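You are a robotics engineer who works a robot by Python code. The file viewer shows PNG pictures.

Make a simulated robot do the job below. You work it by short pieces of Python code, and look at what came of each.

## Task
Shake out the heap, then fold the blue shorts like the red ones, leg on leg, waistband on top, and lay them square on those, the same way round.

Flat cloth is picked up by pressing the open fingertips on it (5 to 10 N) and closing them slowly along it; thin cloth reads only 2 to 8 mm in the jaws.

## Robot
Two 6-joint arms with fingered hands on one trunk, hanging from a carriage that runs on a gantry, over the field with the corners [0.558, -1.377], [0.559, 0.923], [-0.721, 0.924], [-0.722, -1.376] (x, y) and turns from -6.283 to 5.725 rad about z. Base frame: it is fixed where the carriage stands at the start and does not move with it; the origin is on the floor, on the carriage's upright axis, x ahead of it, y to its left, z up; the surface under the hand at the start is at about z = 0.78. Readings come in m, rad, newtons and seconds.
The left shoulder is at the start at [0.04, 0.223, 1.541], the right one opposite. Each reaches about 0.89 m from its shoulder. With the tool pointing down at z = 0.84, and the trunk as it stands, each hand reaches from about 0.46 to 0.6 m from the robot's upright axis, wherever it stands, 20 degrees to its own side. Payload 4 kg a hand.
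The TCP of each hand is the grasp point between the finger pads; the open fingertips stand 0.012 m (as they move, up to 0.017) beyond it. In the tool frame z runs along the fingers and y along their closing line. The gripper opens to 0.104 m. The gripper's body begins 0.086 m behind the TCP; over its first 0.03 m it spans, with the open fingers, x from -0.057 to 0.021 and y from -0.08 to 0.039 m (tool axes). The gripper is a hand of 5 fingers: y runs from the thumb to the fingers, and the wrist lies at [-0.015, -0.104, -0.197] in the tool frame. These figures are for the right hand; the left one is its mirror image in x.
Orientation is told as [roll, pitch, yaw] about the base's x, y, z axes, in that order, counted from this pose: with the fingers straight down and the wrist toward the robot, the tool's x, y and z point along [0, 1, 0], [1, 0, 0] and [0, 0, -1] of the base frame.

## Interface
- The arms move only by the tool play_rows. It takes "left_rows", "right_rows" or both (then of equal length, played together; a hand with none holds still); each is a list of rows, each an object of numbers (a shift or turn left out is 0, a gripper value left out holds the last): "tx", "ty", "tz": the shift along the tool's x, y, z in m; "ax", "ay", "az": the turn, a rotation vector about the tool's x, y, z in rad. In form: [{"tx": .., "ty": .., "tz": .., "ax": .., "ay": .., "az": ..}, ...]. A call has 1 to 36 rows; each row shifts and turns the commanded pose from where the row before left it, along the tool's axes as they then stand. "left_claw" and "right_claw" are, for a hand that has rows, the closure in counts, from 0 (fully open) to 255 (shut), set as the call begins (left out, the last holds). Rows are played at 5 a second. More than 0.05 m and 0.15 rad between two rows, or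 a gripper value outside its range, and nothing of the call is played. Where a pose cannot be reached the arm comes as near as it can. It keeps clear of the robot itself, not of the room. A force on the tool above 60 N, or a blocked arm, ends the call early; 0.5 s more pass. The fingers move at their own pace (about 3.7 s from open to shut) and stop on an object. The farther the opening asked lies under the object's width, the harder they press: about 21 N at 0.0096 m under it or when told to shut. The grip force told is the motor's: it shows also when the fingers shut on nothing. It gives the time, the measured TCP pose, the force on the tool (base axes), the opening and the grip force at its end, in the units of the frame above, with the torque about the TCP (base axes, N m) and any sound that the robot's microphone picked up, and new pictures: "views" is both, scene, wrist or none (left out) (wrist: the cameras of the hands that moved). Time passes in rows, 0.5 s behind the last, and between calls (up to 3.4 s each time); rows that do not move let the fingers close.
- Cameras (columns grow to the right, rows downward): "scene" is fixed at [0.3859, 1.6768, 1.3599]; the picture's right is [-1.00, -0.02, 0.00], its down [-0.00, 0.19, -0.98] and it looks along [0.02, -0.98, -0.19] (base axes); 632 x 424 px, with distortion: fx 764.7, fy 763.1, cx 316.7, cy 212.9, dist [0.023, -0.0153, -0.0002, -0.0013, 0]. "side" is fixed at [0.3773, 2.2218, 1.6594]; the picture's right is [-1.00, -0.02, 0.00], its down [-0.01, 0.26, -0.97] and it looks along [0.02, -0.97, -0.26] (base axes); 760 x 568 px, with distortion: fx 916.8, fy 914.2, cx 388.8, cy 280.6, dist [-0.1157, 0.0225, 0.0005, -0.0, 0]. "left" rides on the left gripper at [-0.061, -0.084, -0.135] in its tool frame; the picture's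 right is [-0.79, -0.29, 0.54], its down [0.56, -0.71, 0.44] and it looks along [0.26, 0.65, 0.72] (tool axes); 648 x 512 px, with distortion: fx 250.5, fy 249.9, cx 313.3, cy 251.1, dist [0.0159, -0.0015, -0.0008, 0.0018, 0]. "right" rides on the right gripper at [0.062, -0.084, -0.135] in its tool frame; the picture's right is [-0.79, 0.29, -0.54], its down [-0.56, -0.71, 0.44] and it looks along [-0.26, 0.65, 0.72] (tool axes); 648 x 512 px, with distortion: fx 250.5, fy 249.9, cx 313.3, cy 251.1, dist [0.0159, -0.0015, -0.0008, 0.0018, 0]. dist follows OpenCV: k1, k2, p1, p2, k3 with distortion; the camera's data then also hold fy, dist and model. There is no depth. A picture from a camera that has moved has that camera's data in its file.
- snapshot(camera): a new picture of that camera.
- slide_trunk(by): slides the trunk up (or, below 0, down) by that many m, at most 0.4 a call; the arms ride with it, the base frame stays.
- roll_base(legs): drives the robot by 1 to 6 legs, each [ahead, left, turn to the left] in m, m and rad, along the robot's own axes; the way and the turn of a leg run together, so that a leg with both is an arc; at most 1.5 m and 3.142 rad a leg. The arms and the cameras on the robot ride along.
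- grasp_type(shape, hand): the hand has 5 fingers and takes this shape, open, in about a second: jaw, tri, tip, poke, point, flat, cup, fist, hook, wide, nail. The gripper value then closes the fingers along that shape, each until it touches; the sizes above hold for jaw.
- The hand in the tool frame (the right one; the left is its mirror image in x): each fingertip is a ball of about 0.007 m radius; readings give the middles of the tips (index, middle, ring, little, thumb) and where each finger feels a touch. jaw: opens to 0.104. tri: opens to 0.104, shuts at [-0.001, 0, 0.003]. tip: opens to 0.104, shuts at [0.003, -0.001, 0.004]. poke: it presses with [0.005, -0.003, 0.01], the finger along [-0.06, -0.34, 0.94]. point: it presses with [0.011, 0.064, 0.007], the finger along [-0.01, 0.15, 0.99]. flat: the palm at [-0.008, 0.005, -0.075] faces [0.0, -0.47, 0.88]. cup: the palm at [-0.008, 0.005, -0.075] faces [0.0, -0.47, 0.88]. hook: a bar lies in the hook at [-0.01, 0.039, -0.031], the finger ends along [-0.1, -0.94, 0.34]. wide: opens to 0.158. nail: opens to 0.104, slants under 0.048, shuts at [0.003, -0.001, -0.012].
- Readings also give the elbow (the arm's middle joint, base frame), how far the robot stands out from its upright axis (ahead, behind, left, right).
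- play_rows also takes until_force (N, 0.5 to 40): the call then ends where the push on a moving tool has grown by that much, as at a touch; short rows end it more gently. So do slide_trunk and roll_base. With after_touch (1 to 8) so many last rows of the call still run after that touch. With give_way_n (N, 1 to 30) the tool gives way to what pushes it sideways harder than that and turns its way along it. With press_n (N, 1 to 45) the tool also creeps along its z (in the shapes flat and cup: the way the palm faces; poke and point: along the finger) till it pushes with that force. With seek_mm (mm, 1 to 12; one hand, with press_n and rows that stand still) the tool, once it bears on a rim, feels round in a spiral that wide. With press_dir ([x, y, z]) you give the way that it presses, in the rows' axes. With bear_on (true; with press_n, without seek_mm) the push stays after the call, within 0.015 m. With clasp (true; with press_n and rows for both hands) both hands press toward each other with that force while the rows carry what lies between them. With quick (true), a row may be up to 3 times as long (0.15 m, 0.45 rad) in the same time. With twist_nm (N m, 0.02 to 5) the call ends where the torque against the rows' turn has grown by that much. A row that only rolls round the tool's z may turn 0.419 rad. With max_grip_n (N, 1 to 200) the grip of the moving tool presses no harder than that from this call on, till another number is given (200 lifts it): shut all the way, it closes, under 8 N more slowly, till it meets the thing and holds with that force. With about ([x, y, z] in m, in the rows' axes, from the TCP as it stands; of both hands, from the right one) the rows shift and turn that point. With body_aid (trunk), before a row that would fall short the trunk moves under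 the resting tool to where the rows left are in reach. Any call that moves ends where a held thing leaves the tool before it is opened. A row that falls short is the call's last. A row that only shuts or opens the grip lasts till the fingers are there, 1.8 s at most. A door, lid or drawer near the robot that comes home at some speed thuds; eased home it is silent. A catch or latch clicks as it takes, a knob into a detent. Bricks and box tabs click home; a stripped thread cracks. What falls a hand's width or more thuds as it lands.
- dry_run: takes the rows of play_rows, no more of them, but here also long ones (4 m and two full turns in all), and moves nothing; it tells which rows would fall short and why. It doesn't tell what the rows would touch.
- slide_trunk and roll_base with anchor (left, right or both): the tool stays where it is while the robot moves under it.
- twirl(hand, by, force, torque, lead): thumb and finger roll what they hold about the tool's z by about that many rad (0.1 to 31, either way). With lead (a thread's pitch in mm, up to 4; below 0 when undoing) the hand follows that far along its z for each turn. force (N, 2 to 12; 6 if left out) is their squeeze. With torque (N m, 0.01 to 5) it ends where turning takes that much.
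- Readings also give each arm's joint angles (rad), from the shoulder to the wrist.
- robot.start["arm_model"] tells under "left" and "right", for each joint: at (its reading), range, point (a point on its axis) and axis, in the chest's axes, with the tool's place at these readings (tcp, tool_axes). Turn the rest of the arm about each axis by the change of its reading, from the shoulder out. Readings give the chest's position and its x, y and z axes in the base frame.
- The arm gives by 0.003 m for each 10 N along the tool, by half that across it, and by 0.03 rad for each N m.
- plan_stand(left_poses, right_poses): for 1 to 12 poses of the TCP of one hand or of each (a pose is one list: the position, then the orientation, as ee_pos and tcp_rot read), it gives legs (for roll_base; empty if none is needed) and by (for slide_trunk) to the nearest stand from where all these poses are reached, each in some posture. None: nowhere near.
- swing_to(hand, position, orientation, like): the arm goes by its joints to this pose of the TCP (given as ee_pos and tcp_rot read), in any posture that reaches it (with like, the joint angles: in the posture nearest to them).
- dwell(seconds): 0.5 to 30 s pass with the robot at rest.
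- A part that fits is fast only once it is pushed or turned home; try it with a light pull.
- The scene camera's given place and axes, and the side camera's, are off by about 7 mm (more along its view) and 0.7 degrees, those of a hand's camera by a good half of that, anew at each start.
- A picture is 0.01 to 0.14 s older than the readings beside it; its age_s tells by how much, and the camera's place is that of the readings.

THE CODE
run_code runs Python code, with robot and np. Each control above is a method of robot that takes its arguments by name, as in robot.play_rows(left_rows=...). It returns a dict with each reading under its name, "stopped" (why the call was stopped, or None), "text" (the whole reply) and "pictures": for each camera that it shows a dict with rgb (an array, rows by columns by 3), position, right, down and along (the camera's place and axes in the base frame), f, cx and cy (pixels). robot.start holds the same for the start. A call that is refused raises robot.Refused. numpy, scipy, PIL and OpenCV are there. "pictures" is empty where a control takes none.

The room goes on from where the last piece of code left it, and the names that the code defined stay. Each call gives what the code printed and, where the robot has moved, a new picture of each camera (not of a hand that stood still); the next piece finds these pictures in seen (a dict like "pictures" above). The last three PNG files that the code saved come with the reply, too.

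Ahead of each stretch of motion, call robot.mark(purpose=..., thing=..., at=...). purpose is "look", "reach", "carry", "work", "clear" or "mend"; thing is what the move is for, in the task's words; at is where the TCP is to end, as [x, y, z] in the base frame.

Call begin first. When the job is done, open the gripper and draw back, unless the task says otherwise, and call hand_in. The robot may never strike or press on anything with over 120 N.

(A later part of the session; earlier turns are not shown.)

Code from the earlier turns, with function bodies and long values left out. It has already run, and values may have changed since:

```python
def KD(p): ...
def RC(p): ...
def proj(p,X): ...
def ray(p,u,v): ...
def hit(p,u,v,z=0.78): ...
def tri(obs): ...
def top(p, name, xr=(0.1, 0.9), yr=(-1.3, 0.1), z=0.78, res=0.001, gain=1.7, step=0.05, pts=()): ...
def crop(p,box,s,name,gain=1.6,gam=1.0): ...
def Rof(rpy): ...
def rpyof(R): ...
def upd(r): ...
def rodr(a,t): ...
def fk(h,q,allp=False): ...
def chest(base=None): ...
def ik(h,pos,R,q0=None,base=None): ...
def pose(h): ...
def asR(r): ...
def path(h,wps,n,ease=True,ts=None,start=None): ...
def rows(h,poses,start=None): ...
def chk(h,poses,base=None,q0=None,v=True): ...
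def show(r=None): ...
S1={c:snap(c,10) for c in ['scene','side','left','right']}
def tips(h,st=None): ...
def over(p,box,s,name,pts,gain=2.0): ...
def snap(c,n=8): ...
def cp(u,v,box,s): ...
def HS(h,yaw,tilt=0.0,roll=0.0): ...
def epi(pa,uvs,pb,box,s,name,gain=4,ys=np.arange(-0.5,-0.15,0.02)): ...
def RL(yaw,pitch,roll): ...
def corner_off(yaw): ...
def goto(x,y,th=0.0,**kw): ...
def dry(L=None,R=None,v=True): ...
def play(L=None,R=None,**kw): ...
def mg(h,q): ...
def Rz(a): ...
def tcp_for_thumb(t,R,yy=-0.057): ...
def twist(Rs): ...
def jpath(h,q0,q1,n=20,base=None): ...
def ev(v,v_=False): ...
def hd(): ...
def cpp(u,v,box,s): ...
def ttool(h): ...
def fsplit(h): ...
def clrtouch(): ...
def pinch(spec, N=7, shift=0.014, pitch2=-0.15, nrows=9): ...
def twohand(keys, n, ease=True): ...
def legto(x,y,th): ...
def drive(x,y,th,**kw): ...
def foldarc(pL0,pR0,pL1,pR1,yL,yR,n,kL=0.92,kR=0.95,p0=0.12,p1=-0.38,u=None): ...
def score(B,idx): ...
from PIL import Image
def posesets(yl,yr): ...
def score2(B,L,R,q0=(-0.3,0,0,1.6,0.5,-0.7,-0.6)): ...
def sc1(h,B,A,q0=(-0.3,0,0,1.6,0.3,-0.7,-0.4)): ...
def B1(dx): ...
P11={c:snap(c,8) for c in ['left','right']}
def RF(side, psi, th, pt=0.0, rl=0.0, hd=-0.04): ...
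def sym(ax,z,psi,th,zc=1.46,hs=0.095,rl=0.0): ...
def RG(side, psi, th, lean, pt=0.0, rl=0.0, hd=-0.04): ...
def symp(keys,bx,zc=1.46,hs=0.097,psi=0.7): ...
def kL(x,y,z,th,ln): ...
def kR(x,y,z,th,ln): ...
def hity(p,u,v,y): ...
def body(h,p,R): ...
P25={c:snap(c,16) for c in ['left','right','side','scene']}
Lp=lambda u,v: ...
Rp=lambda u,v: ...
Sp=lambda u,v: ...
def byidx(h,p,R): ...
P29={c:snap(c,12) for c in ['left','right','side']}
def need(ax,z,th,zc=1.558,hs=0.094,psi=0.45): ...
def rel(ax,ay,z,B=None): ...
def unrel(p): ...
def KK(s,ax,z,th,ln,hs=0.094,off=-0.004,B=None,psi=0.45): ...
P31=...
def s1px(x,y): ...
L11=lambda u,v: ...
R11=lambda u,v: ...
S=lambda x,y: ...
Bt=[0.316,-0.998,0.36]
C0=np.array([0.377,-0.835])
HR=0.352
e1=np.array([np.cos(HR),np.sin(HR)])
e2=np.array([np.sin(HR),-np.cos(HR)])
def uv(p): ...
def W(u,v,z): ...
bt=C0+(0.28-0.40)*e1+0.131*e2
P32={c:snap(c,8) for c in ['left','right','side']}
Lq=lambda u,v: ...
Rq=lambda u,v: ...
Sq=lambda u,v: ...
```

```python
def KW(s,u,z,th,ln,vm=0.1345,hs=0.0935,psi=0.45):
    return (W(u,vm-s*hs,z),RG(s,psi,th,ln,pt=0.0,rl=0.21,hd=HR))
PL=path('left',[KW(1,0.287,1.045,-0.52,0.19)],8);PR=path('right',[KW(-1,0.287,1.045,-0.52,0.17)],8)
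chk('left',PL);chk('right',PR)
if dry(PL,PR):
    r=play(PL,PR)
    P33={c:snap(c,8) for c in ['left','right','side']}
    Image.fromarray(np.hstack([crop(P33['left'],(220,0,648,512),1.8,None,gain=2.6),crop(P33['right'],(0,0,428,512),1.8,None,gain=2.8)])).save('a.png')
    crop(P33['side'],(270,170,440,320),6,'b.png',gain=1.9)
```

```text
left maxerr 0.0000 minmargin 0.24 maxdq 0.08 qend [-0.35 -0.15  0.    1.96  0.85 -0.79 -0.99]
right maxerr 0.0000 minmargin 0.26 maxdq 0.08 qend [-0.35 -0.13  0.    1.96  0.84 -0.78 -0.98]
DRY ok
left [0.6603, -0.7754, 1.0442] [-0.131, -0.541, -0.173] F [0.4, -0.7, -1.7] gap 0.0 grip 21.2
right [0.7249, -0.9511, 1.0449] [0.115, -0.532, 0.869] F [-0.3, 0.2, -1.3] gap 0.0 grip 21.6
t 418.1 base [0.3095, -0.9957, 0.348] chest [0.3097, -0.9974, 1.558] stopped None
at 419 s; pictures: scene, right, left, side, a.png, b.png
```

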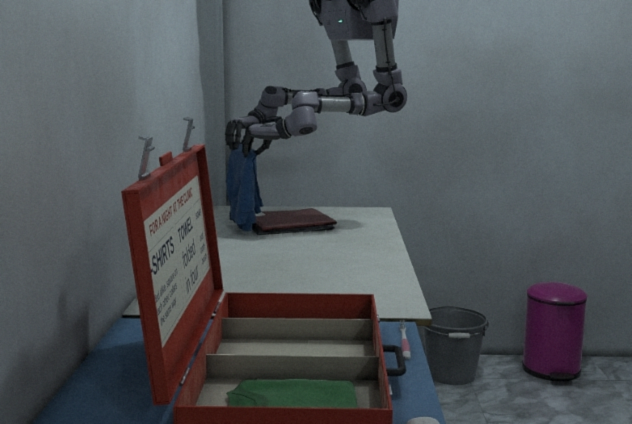

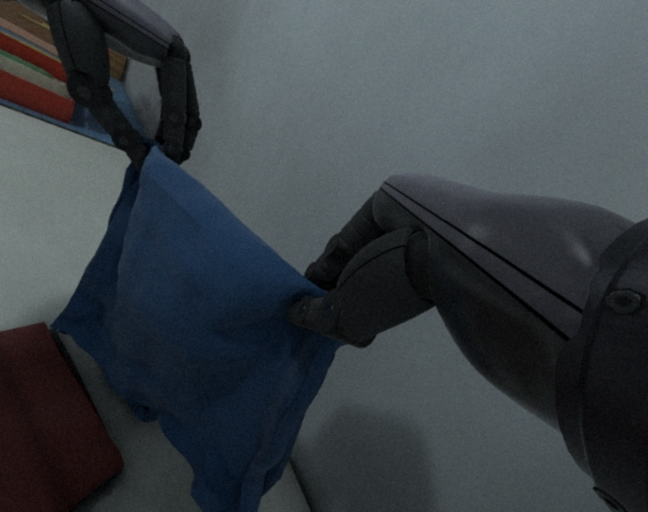

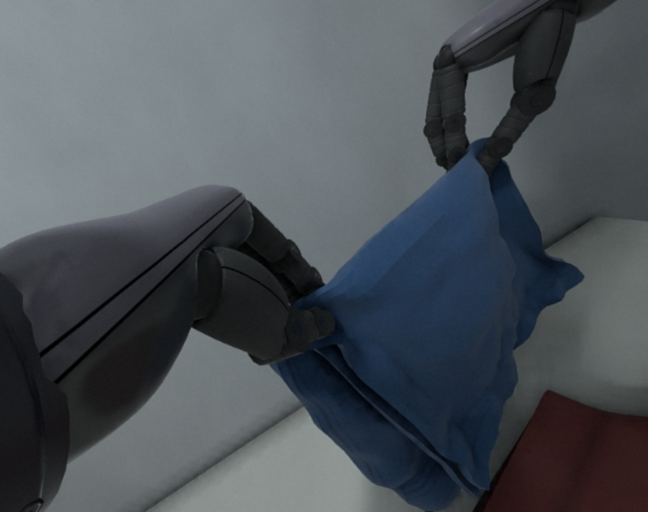

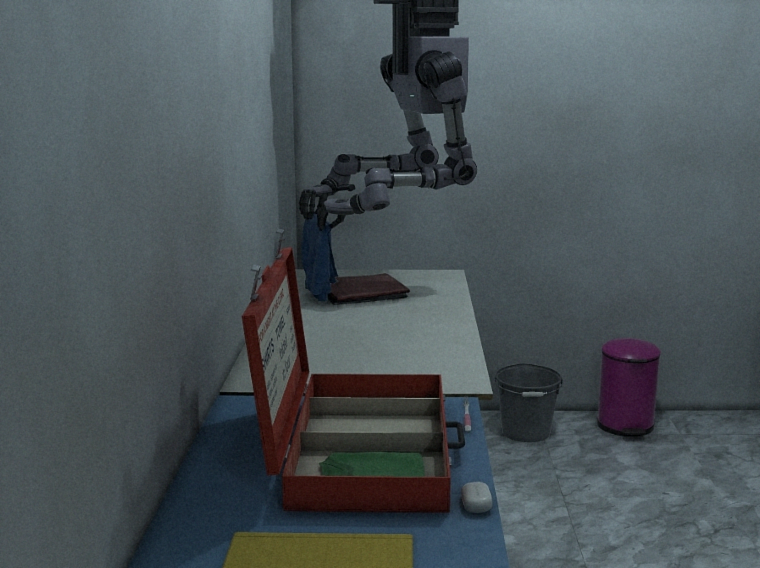

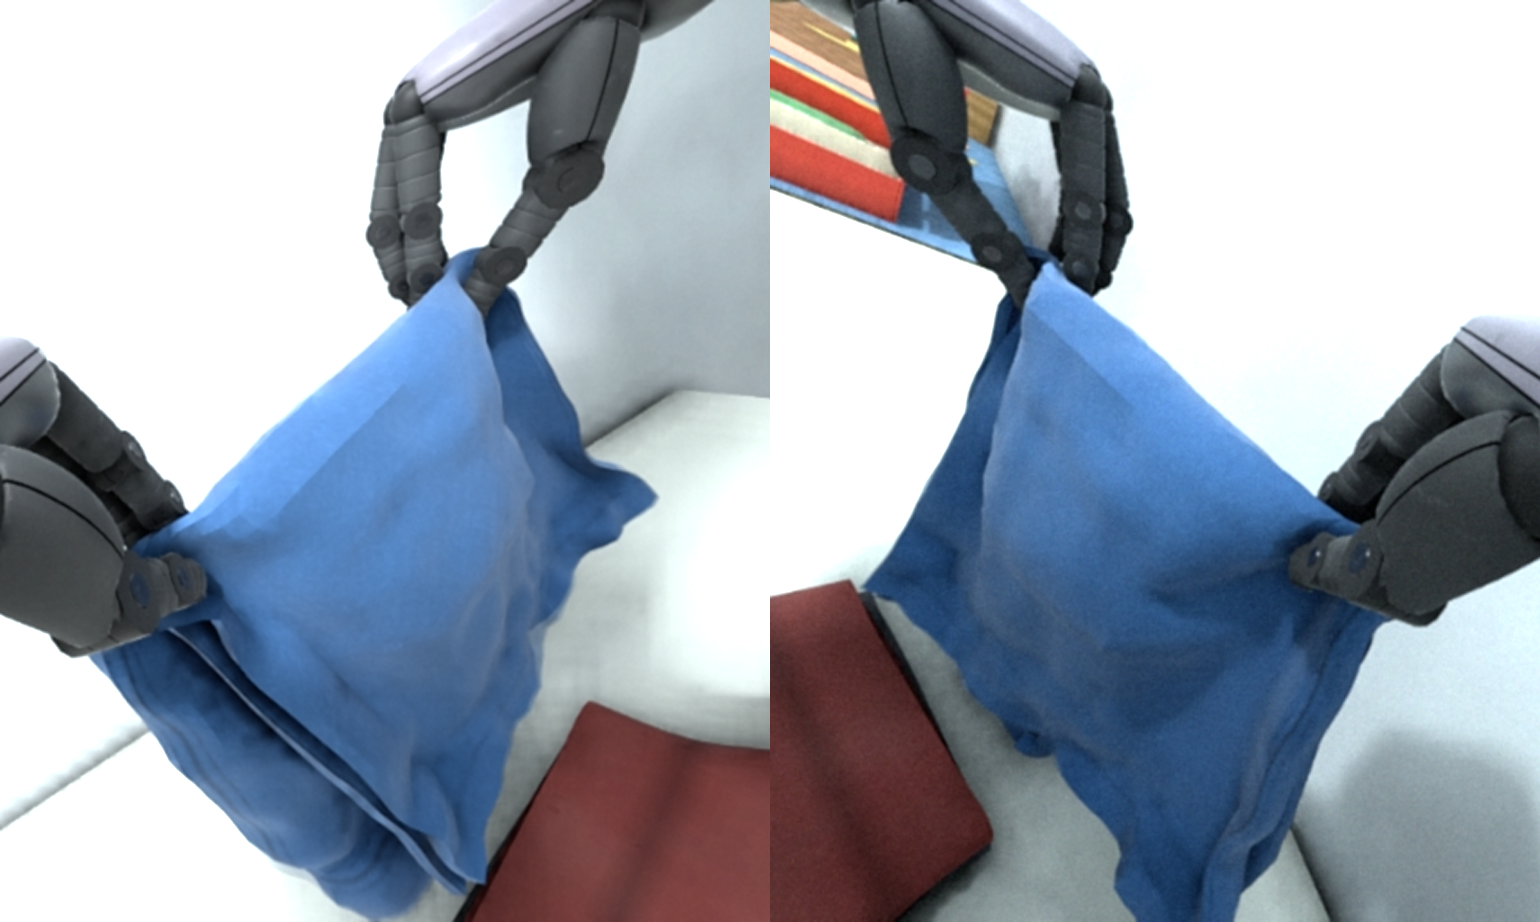

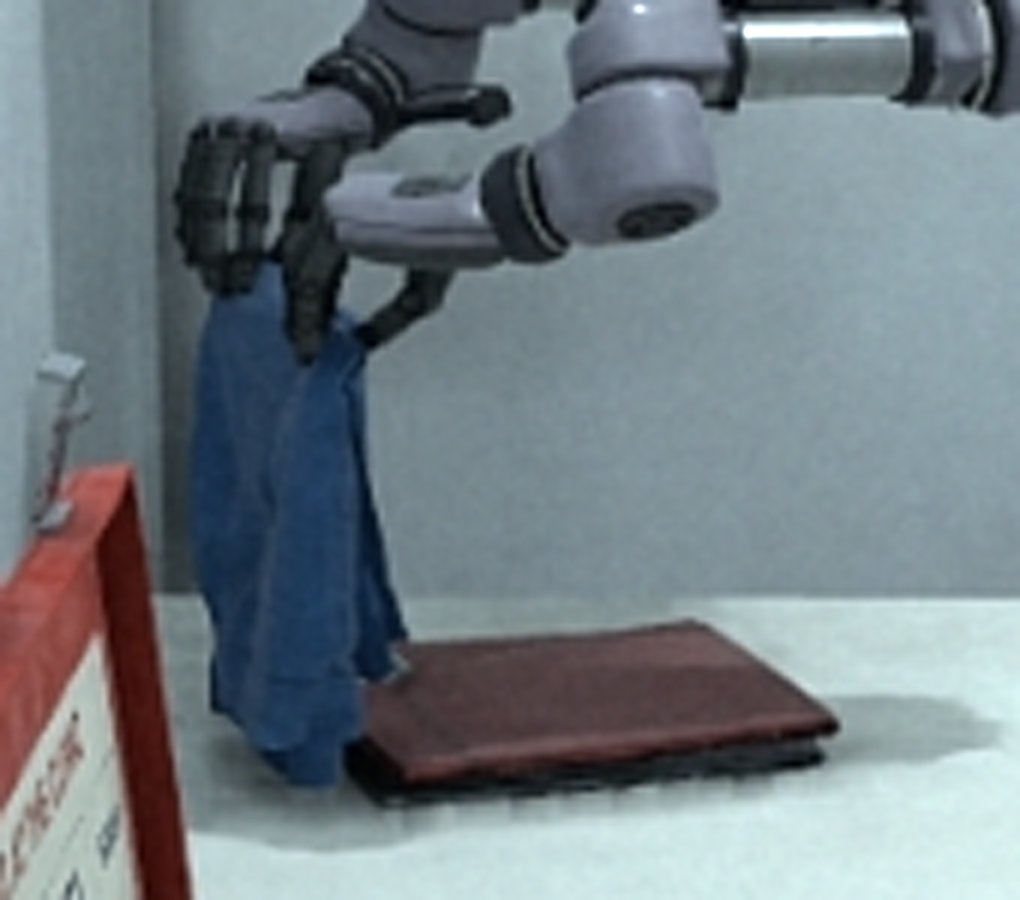

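```python
K=[(0.281,1.008,-0.60,0.12),(0.258,0.984,-0.62,0.09),(0.21,0.970,-0.62,0.07),(0.15,0.94,-0.6,0.05)]
PL=path('left',[KW(1,u,z,th,ln+0.01) for u,z,th,ln in K],14);PR=path('right',[KW(-1,u,z,th,ln) for u,z,th,ln in K],14)
ql,_,_=chk('left',PL);qr,_,_=chk('right',PR)
E1=path('left',[KW(1,0.045,0.85,-0.55,0.02)],9,start=PL[-1]);E2=path('right',[KW(-1,0.045,0.85,-0.55,0.02)],9,start=PR[-1])
chk('left',E1,q0=ql);chk('right',E2,q0=qr)
if dry(PL+E1,PR+E2):
    r=play(PL,PR)
    P34={c:snap(c,8) for c in ['left','right','side']}
    Image.fromarray(np.hstack([crop(P34['left'],(220,0,648,512),1.8,None,gain=2.6),crop(P34['right'],(0,0,428,512),1.8,None,gain=2.8)])).save('a.png')
    crop(P34['side'],(290,205,430,315),8,'b.png',gain=1.9)
```

```text
left maxerr 0.0000 minmargin 0.25 maxdq 0.09 qend [-0.63 -0.09  0.    1.78  1.5  -0.49 -1.81]
right maxerr 0.0000 minmargin 0.27 maxdq 0.09 qend [-0.63 -0.06  0.    1.78  1.5  -0.48 -1.8 ]
left maxerr 0.0000 minmargin 0.32 maxdq 0.11 qend [-0.62  0.01  0.    1.32  2.26 -0.58 -2.58]
right maxerr 0.0000 minmargin 0.35 maxdq 0.11 qend [-0.62  0.03  0.    1.33  2.26 -0.58 -2.57]
DRY ok
left [0.5335, -0.8212, 0.9403] [0.037, -0.566, -0.185] F [0.4, -1.0, -0.9] gap 0.0 grip 20.3
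right [0.5977, -0.9969, 0.9394] [-0.042, -0.562, 0.89] F [-0.3, 0.8, -0.8] gap 0.0 grip 20.8
t 422.2 base [0.3095, -0.9956, 0.348] chest [0.3098, -0.9973, 1.5581] stopped None
at 422 s; pictures: scene, right, left, side, a.png, b.png
```

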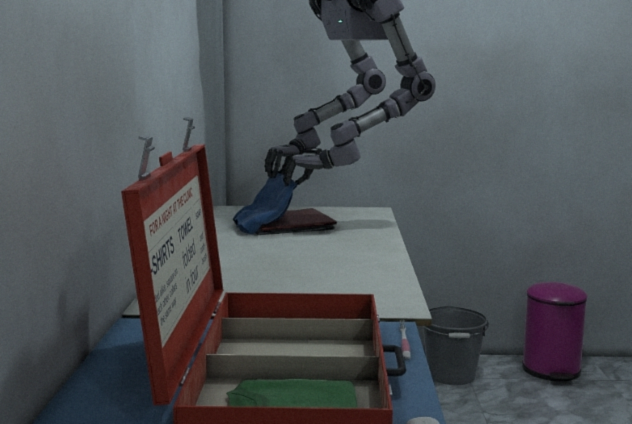

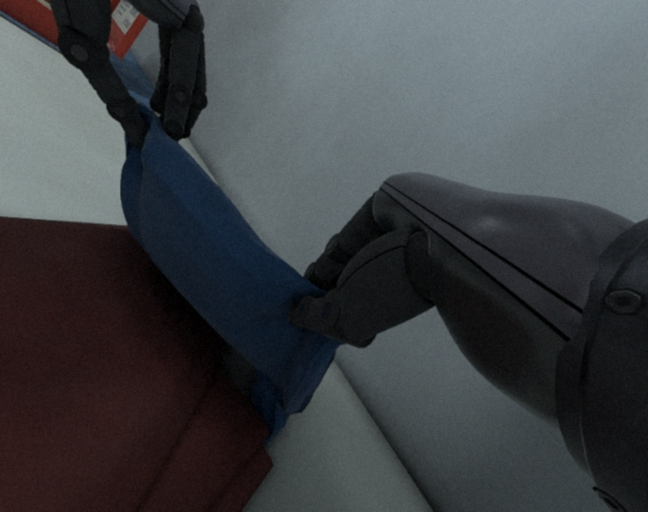

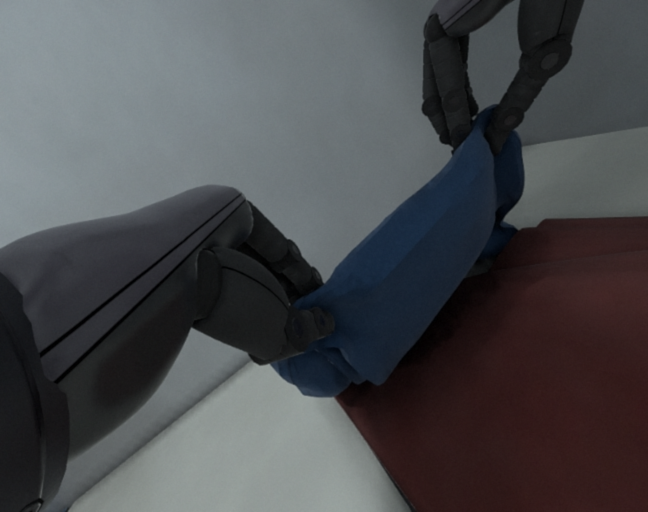

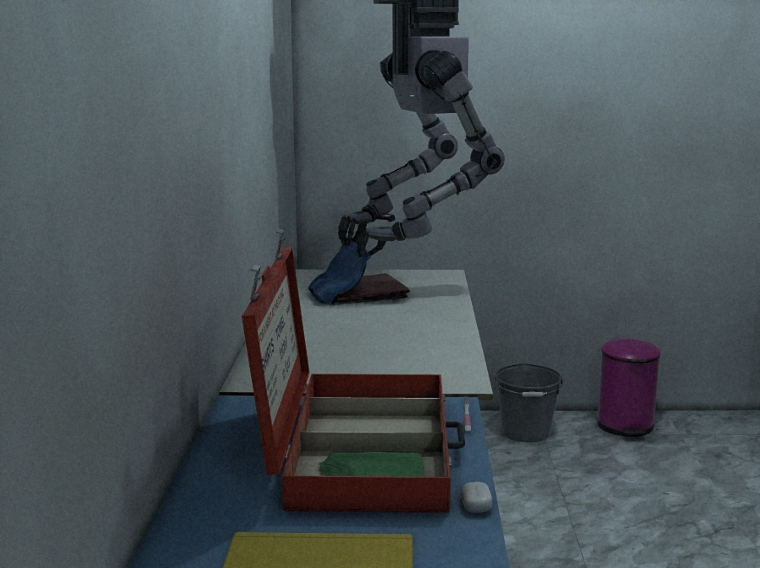

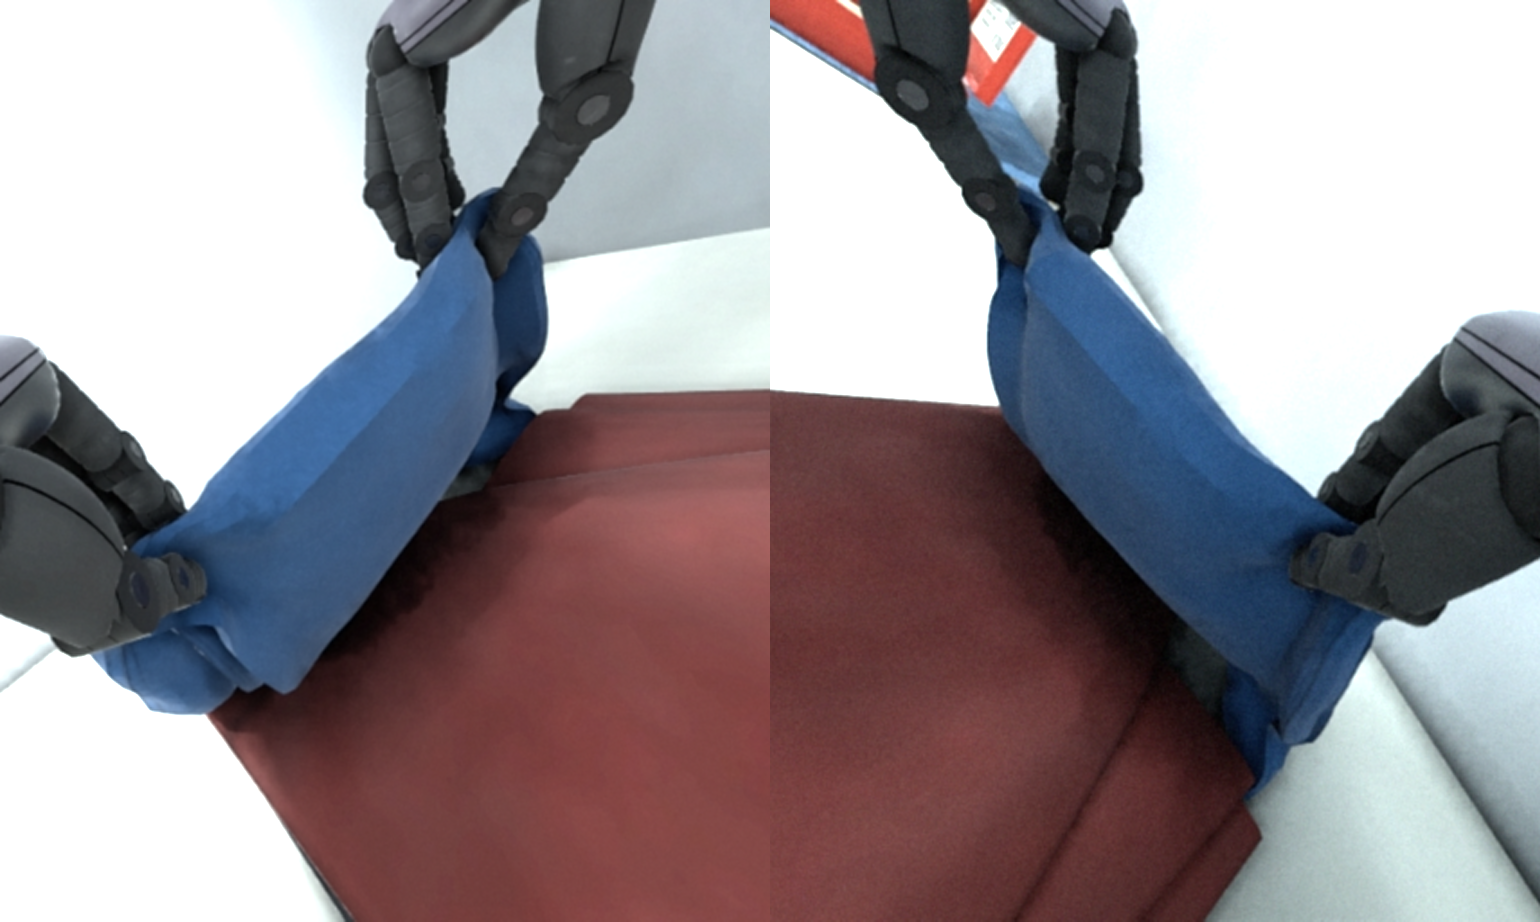

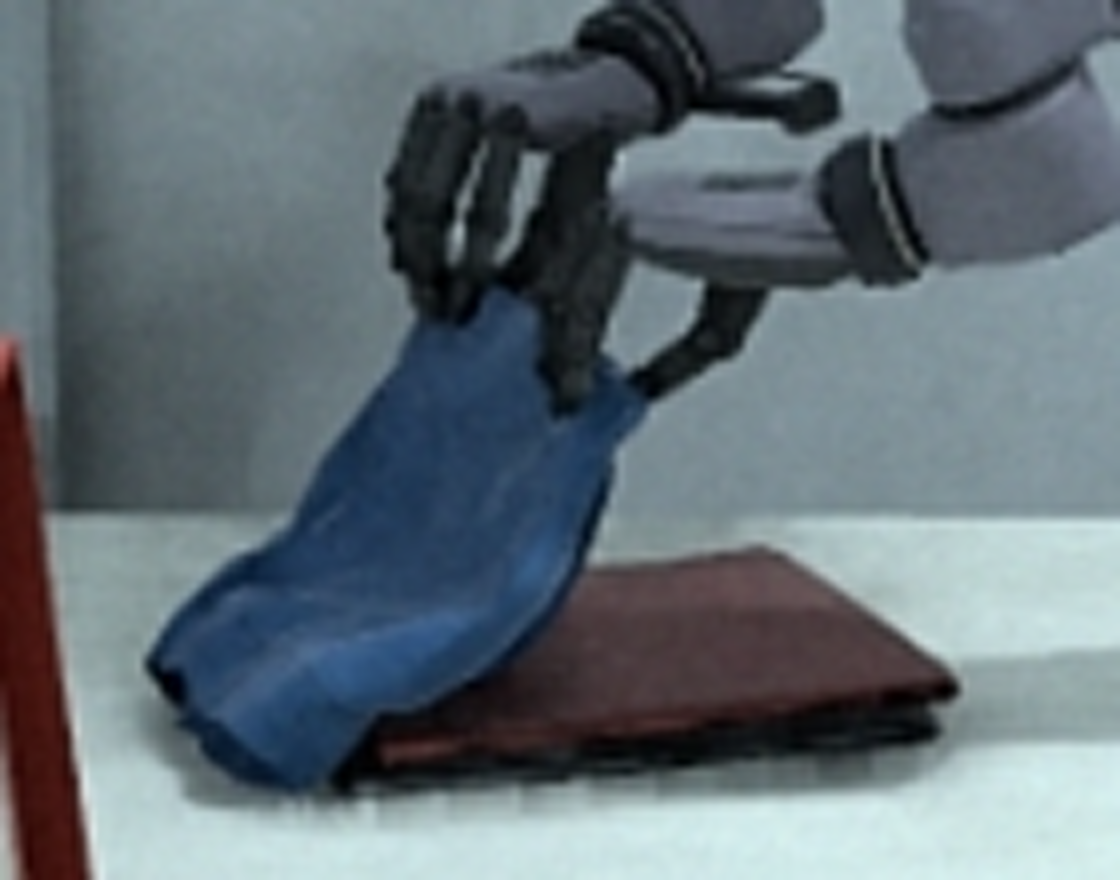

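```python
PL=path('left',[KW(1,0.09,0.895,-0.58,0.03),KW(1,0.043,0.852,-0.55,0.02)],11);PR=path('right',[KW(-1,0.09,0.895,-0.58,0.03),KW(-1,0.043,0.852,-0.55,0.02)],11)
chk('left',PL);chk('right',PR)
if dry(PL,PR):
    r=play(PL,PR)
    print(uv(pose('left')[0]),uv(pose('right')[0]))
    P35={c:snap(c,12) for c in ['left','right','side','scene']}
    Image.fromarray(np.hstack([crop(P35['left'],(220,0,648,512),1.8,None,gain=2.6),crop(P35['right'],(0,0,428,512),1.8,None,gain=2.8)])).save('a.png')
    crop(P35['side'],(300,235,430,315),9,'b.png',gain=1.9)
    crop(P35['scene'],(225,180,355,245),9,'c.png',gain=2.3)
```

```text
left maxerr 0.0000 minmargin 0.32 maxdq 0.09 qend [-0.63  0.01  0.    1.34  2.25 -0.58 -2.58]
right maxerr 0.0000 minmargin 0.35 maxdq 0.09 qend [-0.63  0.03  0.    1.34  2.26 -0.58 -2.57]
DRY ok
left [0.4322, -0.8585, 0.8528] [0.028, -0.499, -0.168] F [1.7, -1.3, -0.6] gap 0.0 grip 21.1
right [0.4966, -1.0345, 0.8534] [-0.038, -0.499, 0.88] F [0.4, 1.5, -0.7] gap 0.0 grip 20.6
t 425.0 base [0.3095, -0.9956, 0.348] chest [0.31, -0.9973, 1.5581] stopped None
[0.044 0.041 0.853] [0.043 0.229 0.853]
at 425 s; pictures: scene, right, left, side, a.png, b.png, c.png
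```

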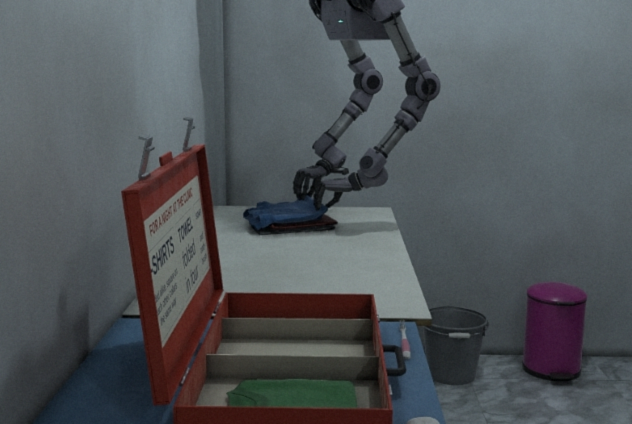

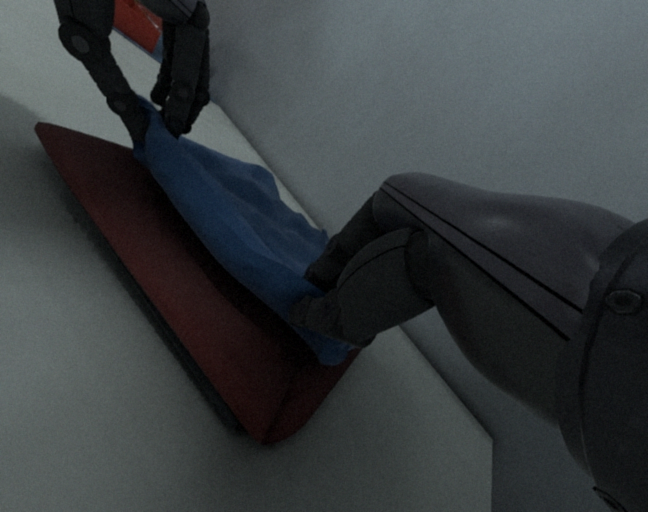

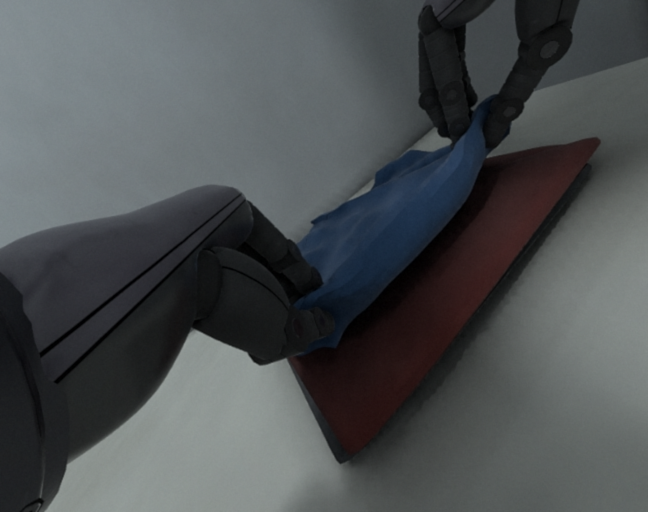

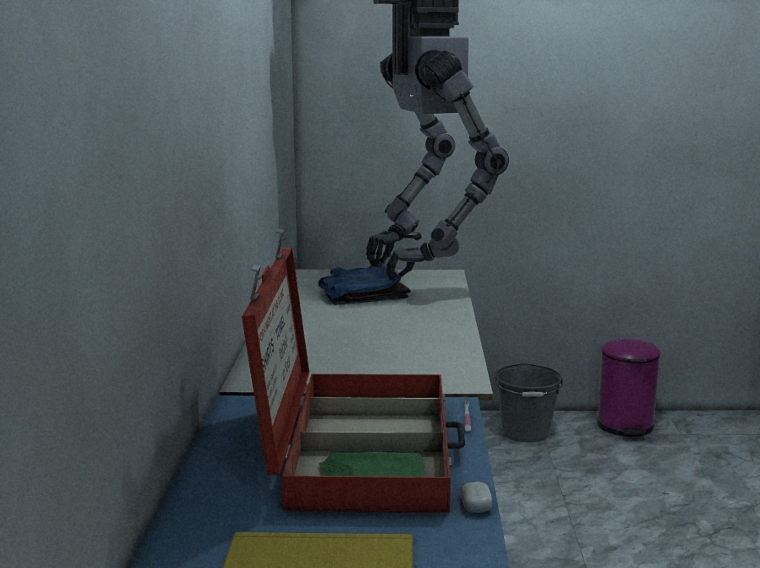

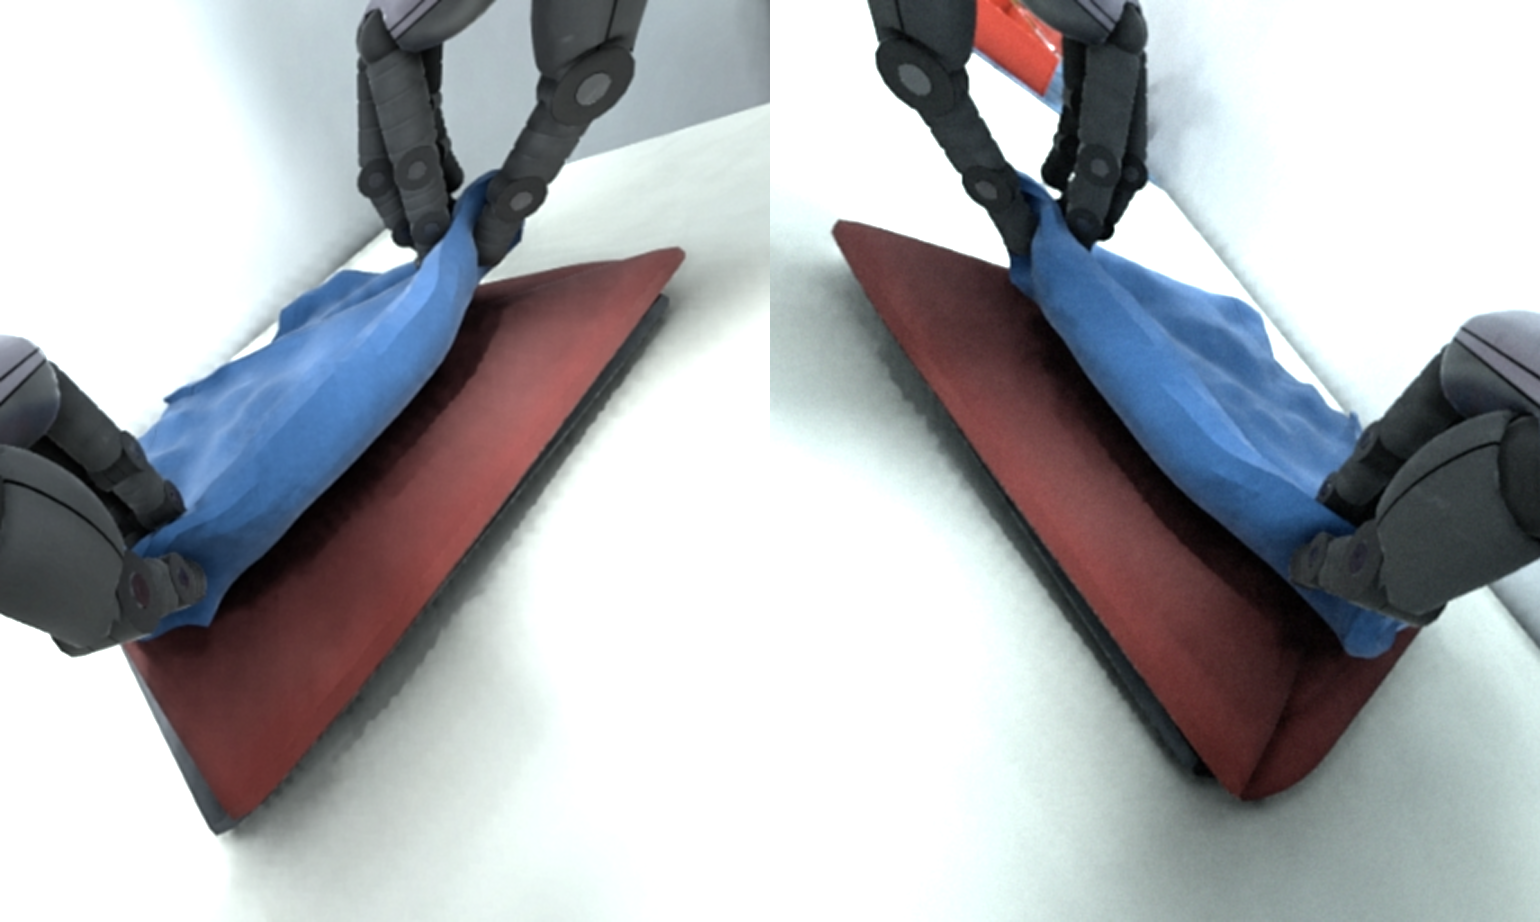

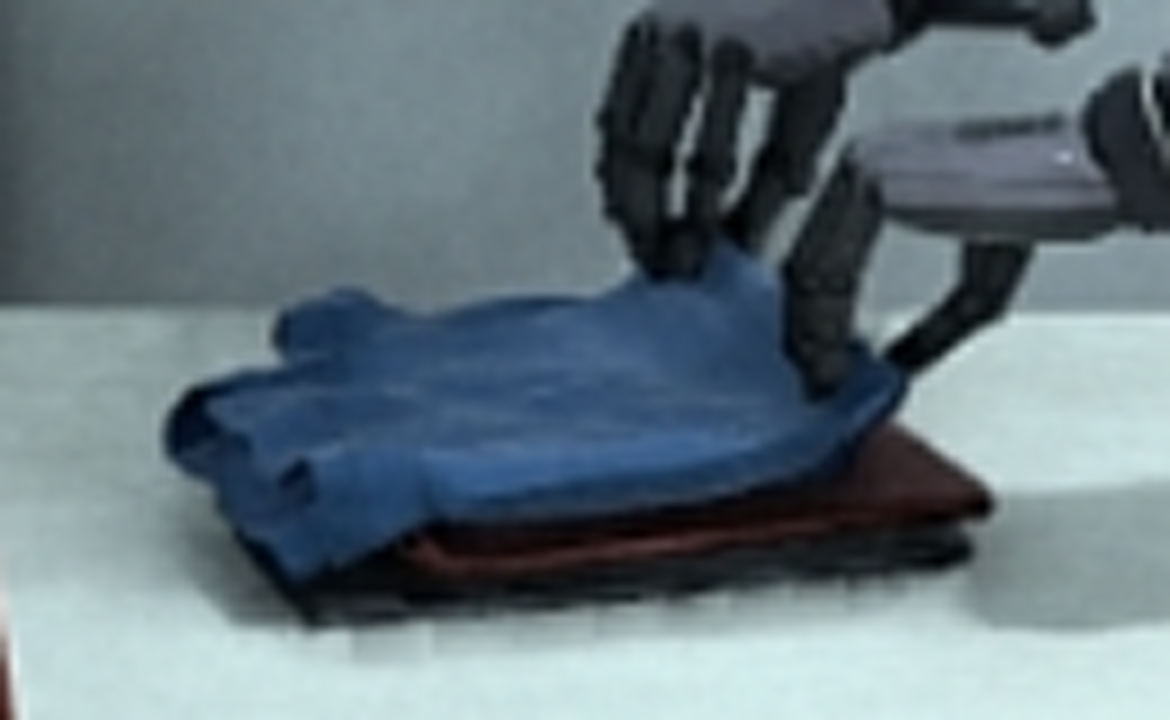

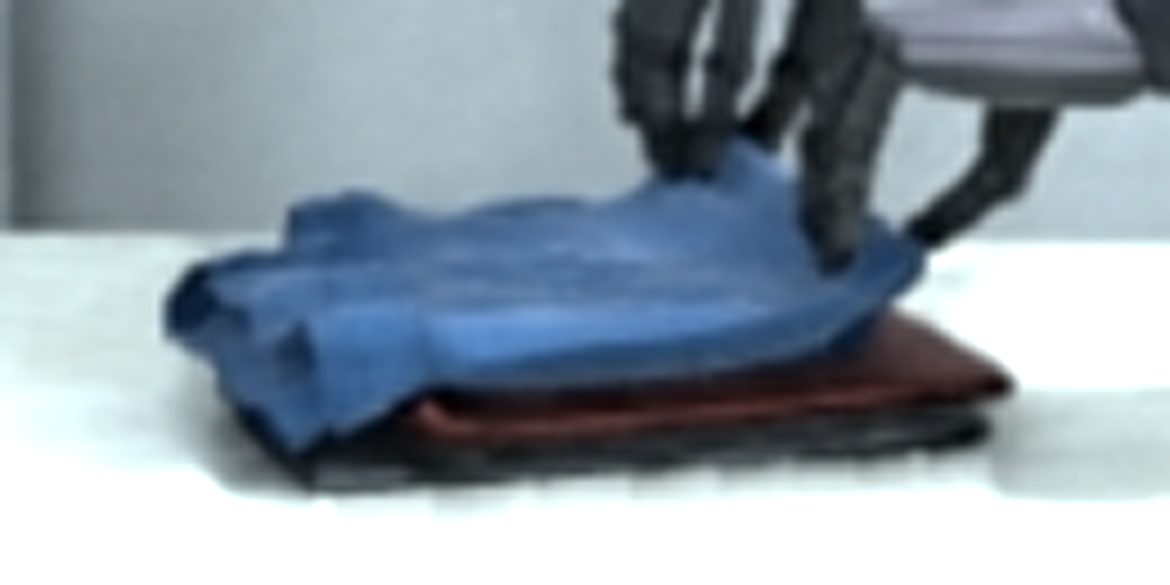

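```python
P35['side']=snap('side',32);P35['scene']=snap('scene',32)
a=crop(P35['side'],(310,260,420,312),12,None,gain=2.6,gam=0.75);b=crop(P29['side'],(310,260,420,312),12,None,gain=2.6,gam=0.75)
Image.fromarray(np.vstack([a,b])).save('a.png')
a=crop(P35['scene'],(235,195,345,240),12,None,gain=3,gam=0.75);b=crop(P25['scene'],(235,195,345,240),12,None,gain=3,gam=0.75)
Image.fromarray(np.vstack([a,b])).save('b.png')
for nm,q in [('band left',[0.617,-0.743,0.805]),('band right',[0.681,-0.915,0.806]),('C0',[0.377,-0.835,0.803])]:
    print(nm,(proj(P35['side'],np.array(q))-[310,260])*12,(proj(P35['scene'],np.array(q))-[235,195])*12)
print(uv(hit(P35['left'],220+230/1.8,818/1.8,0.80)),uv(hit(P35['right'],(1245-770)/1.8,797/1.8,0.803)))
```

```text
band left [333.438 451.124] [333.075 389.392]
band right [162.005 286.544] [166.844 252.592]
C0 [1188.483  374.279] [1218.649  327.159]
[ 0.001 -0.007  0.8  ] [-0.003  0.267  0.803]
at 425 s; pictures: a.png, b.png
```

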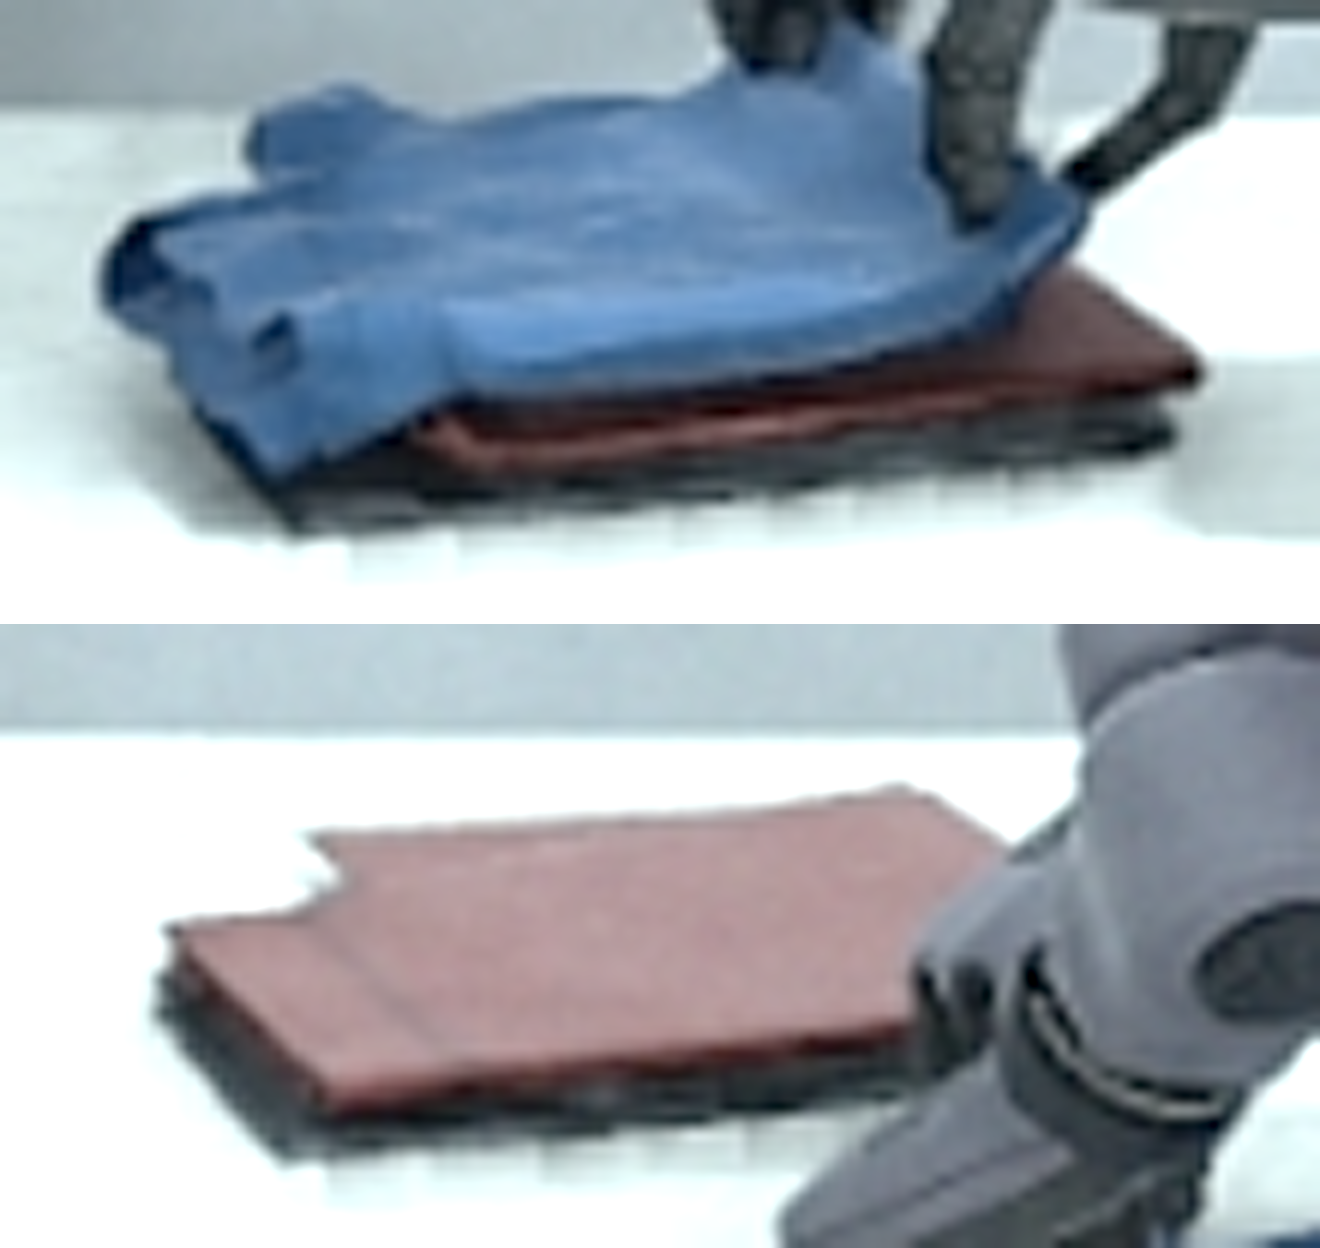

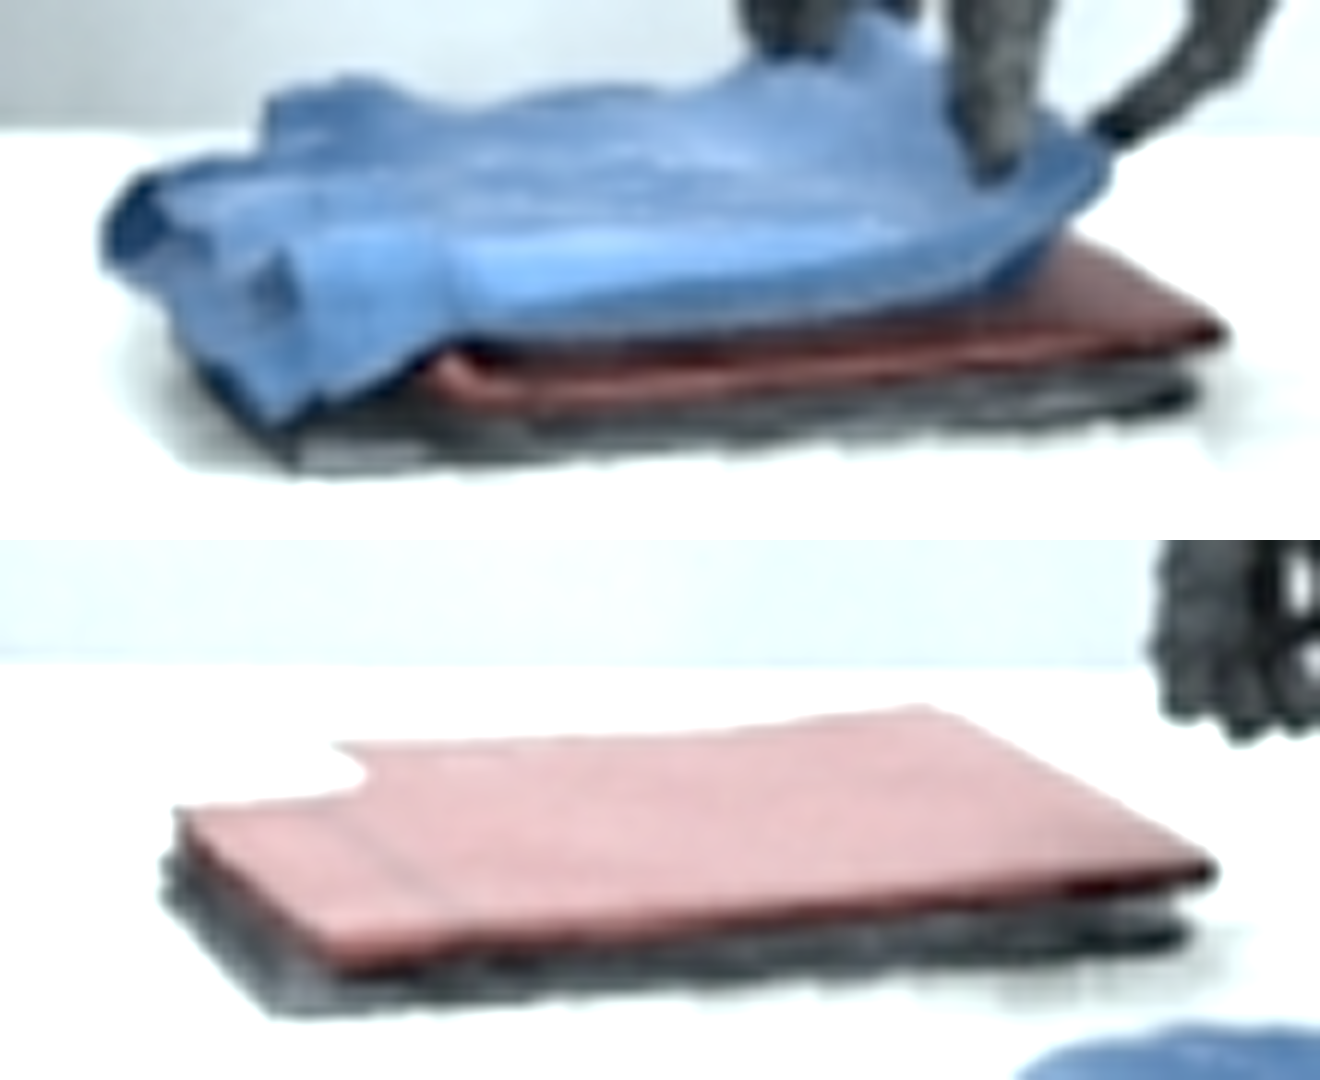

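```python
robot.mark(purpose='mend',thing='turned-up waistband of the red shorts: lift the blue packet off it',at=[float(x) for x in np.round(W(0.265,0.041,1.085),3)])
K=[(0.125,0.915,-0.6,0.04),(0.205,0.975,-0.62,0.08),(0.255,1.03,-0.62,0.13),(0.265,1.085,-0.62,0.19)]
PL=path('left',[KW(1,u,z,th,ln+0.015) for u,z,th,ln in K],20);PR=path('right',[KW(-1,u,z,th,ln) for u,z,th,ln in K],20)
chk('left',PL);chk('right',PR)
if dry(PL,PR):
    r=play(PL,PR)
    P36={c:snap(c,12) for c in ['left','right','side']}
    Image.fromarray(np.hstack([crop(P36['left'],(220,0,648,512),1.8,None,gain=2.6),crop(P36['right'],(0,0,428,512),1.8,None,gain=2.8)])).save('a.png')
    crop(P36['side'],(290,195,430,315),8,'b.png',gain=2.2,gam=0.85)
```

```text
left maxerr 0.0000 minmargin 0.25 maxdq 0.12 qend [-0.45 -0.15  0.    2.11  0.93 -0.79 -1.08]
right maxerr 0.0000 minmargin 0.27 maxdq 0.12 qend [-0.46 -0.13  0.    2.12  0.93 -0.77 -1.06]
DRY ok
left [0.6395, -0.7832, 1.0832] [-0.08, -0.635, -0.204] F [0.2, -1.1, -1.8] gap 0.0 grip 21.2
right [0.7053, -0.9584, 1.0832] [0.07, -0.627, 0.904] F [-0.1, 0.0, -1.4] gap 0.0 grip 20.9
t 429.6 base [0.3095, -0.9956, 0.348] chest [0.3098, -0.9974, 1.558] stopped None
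at 431 s; pictures: scene, right, left, side, a.png, b.png
```

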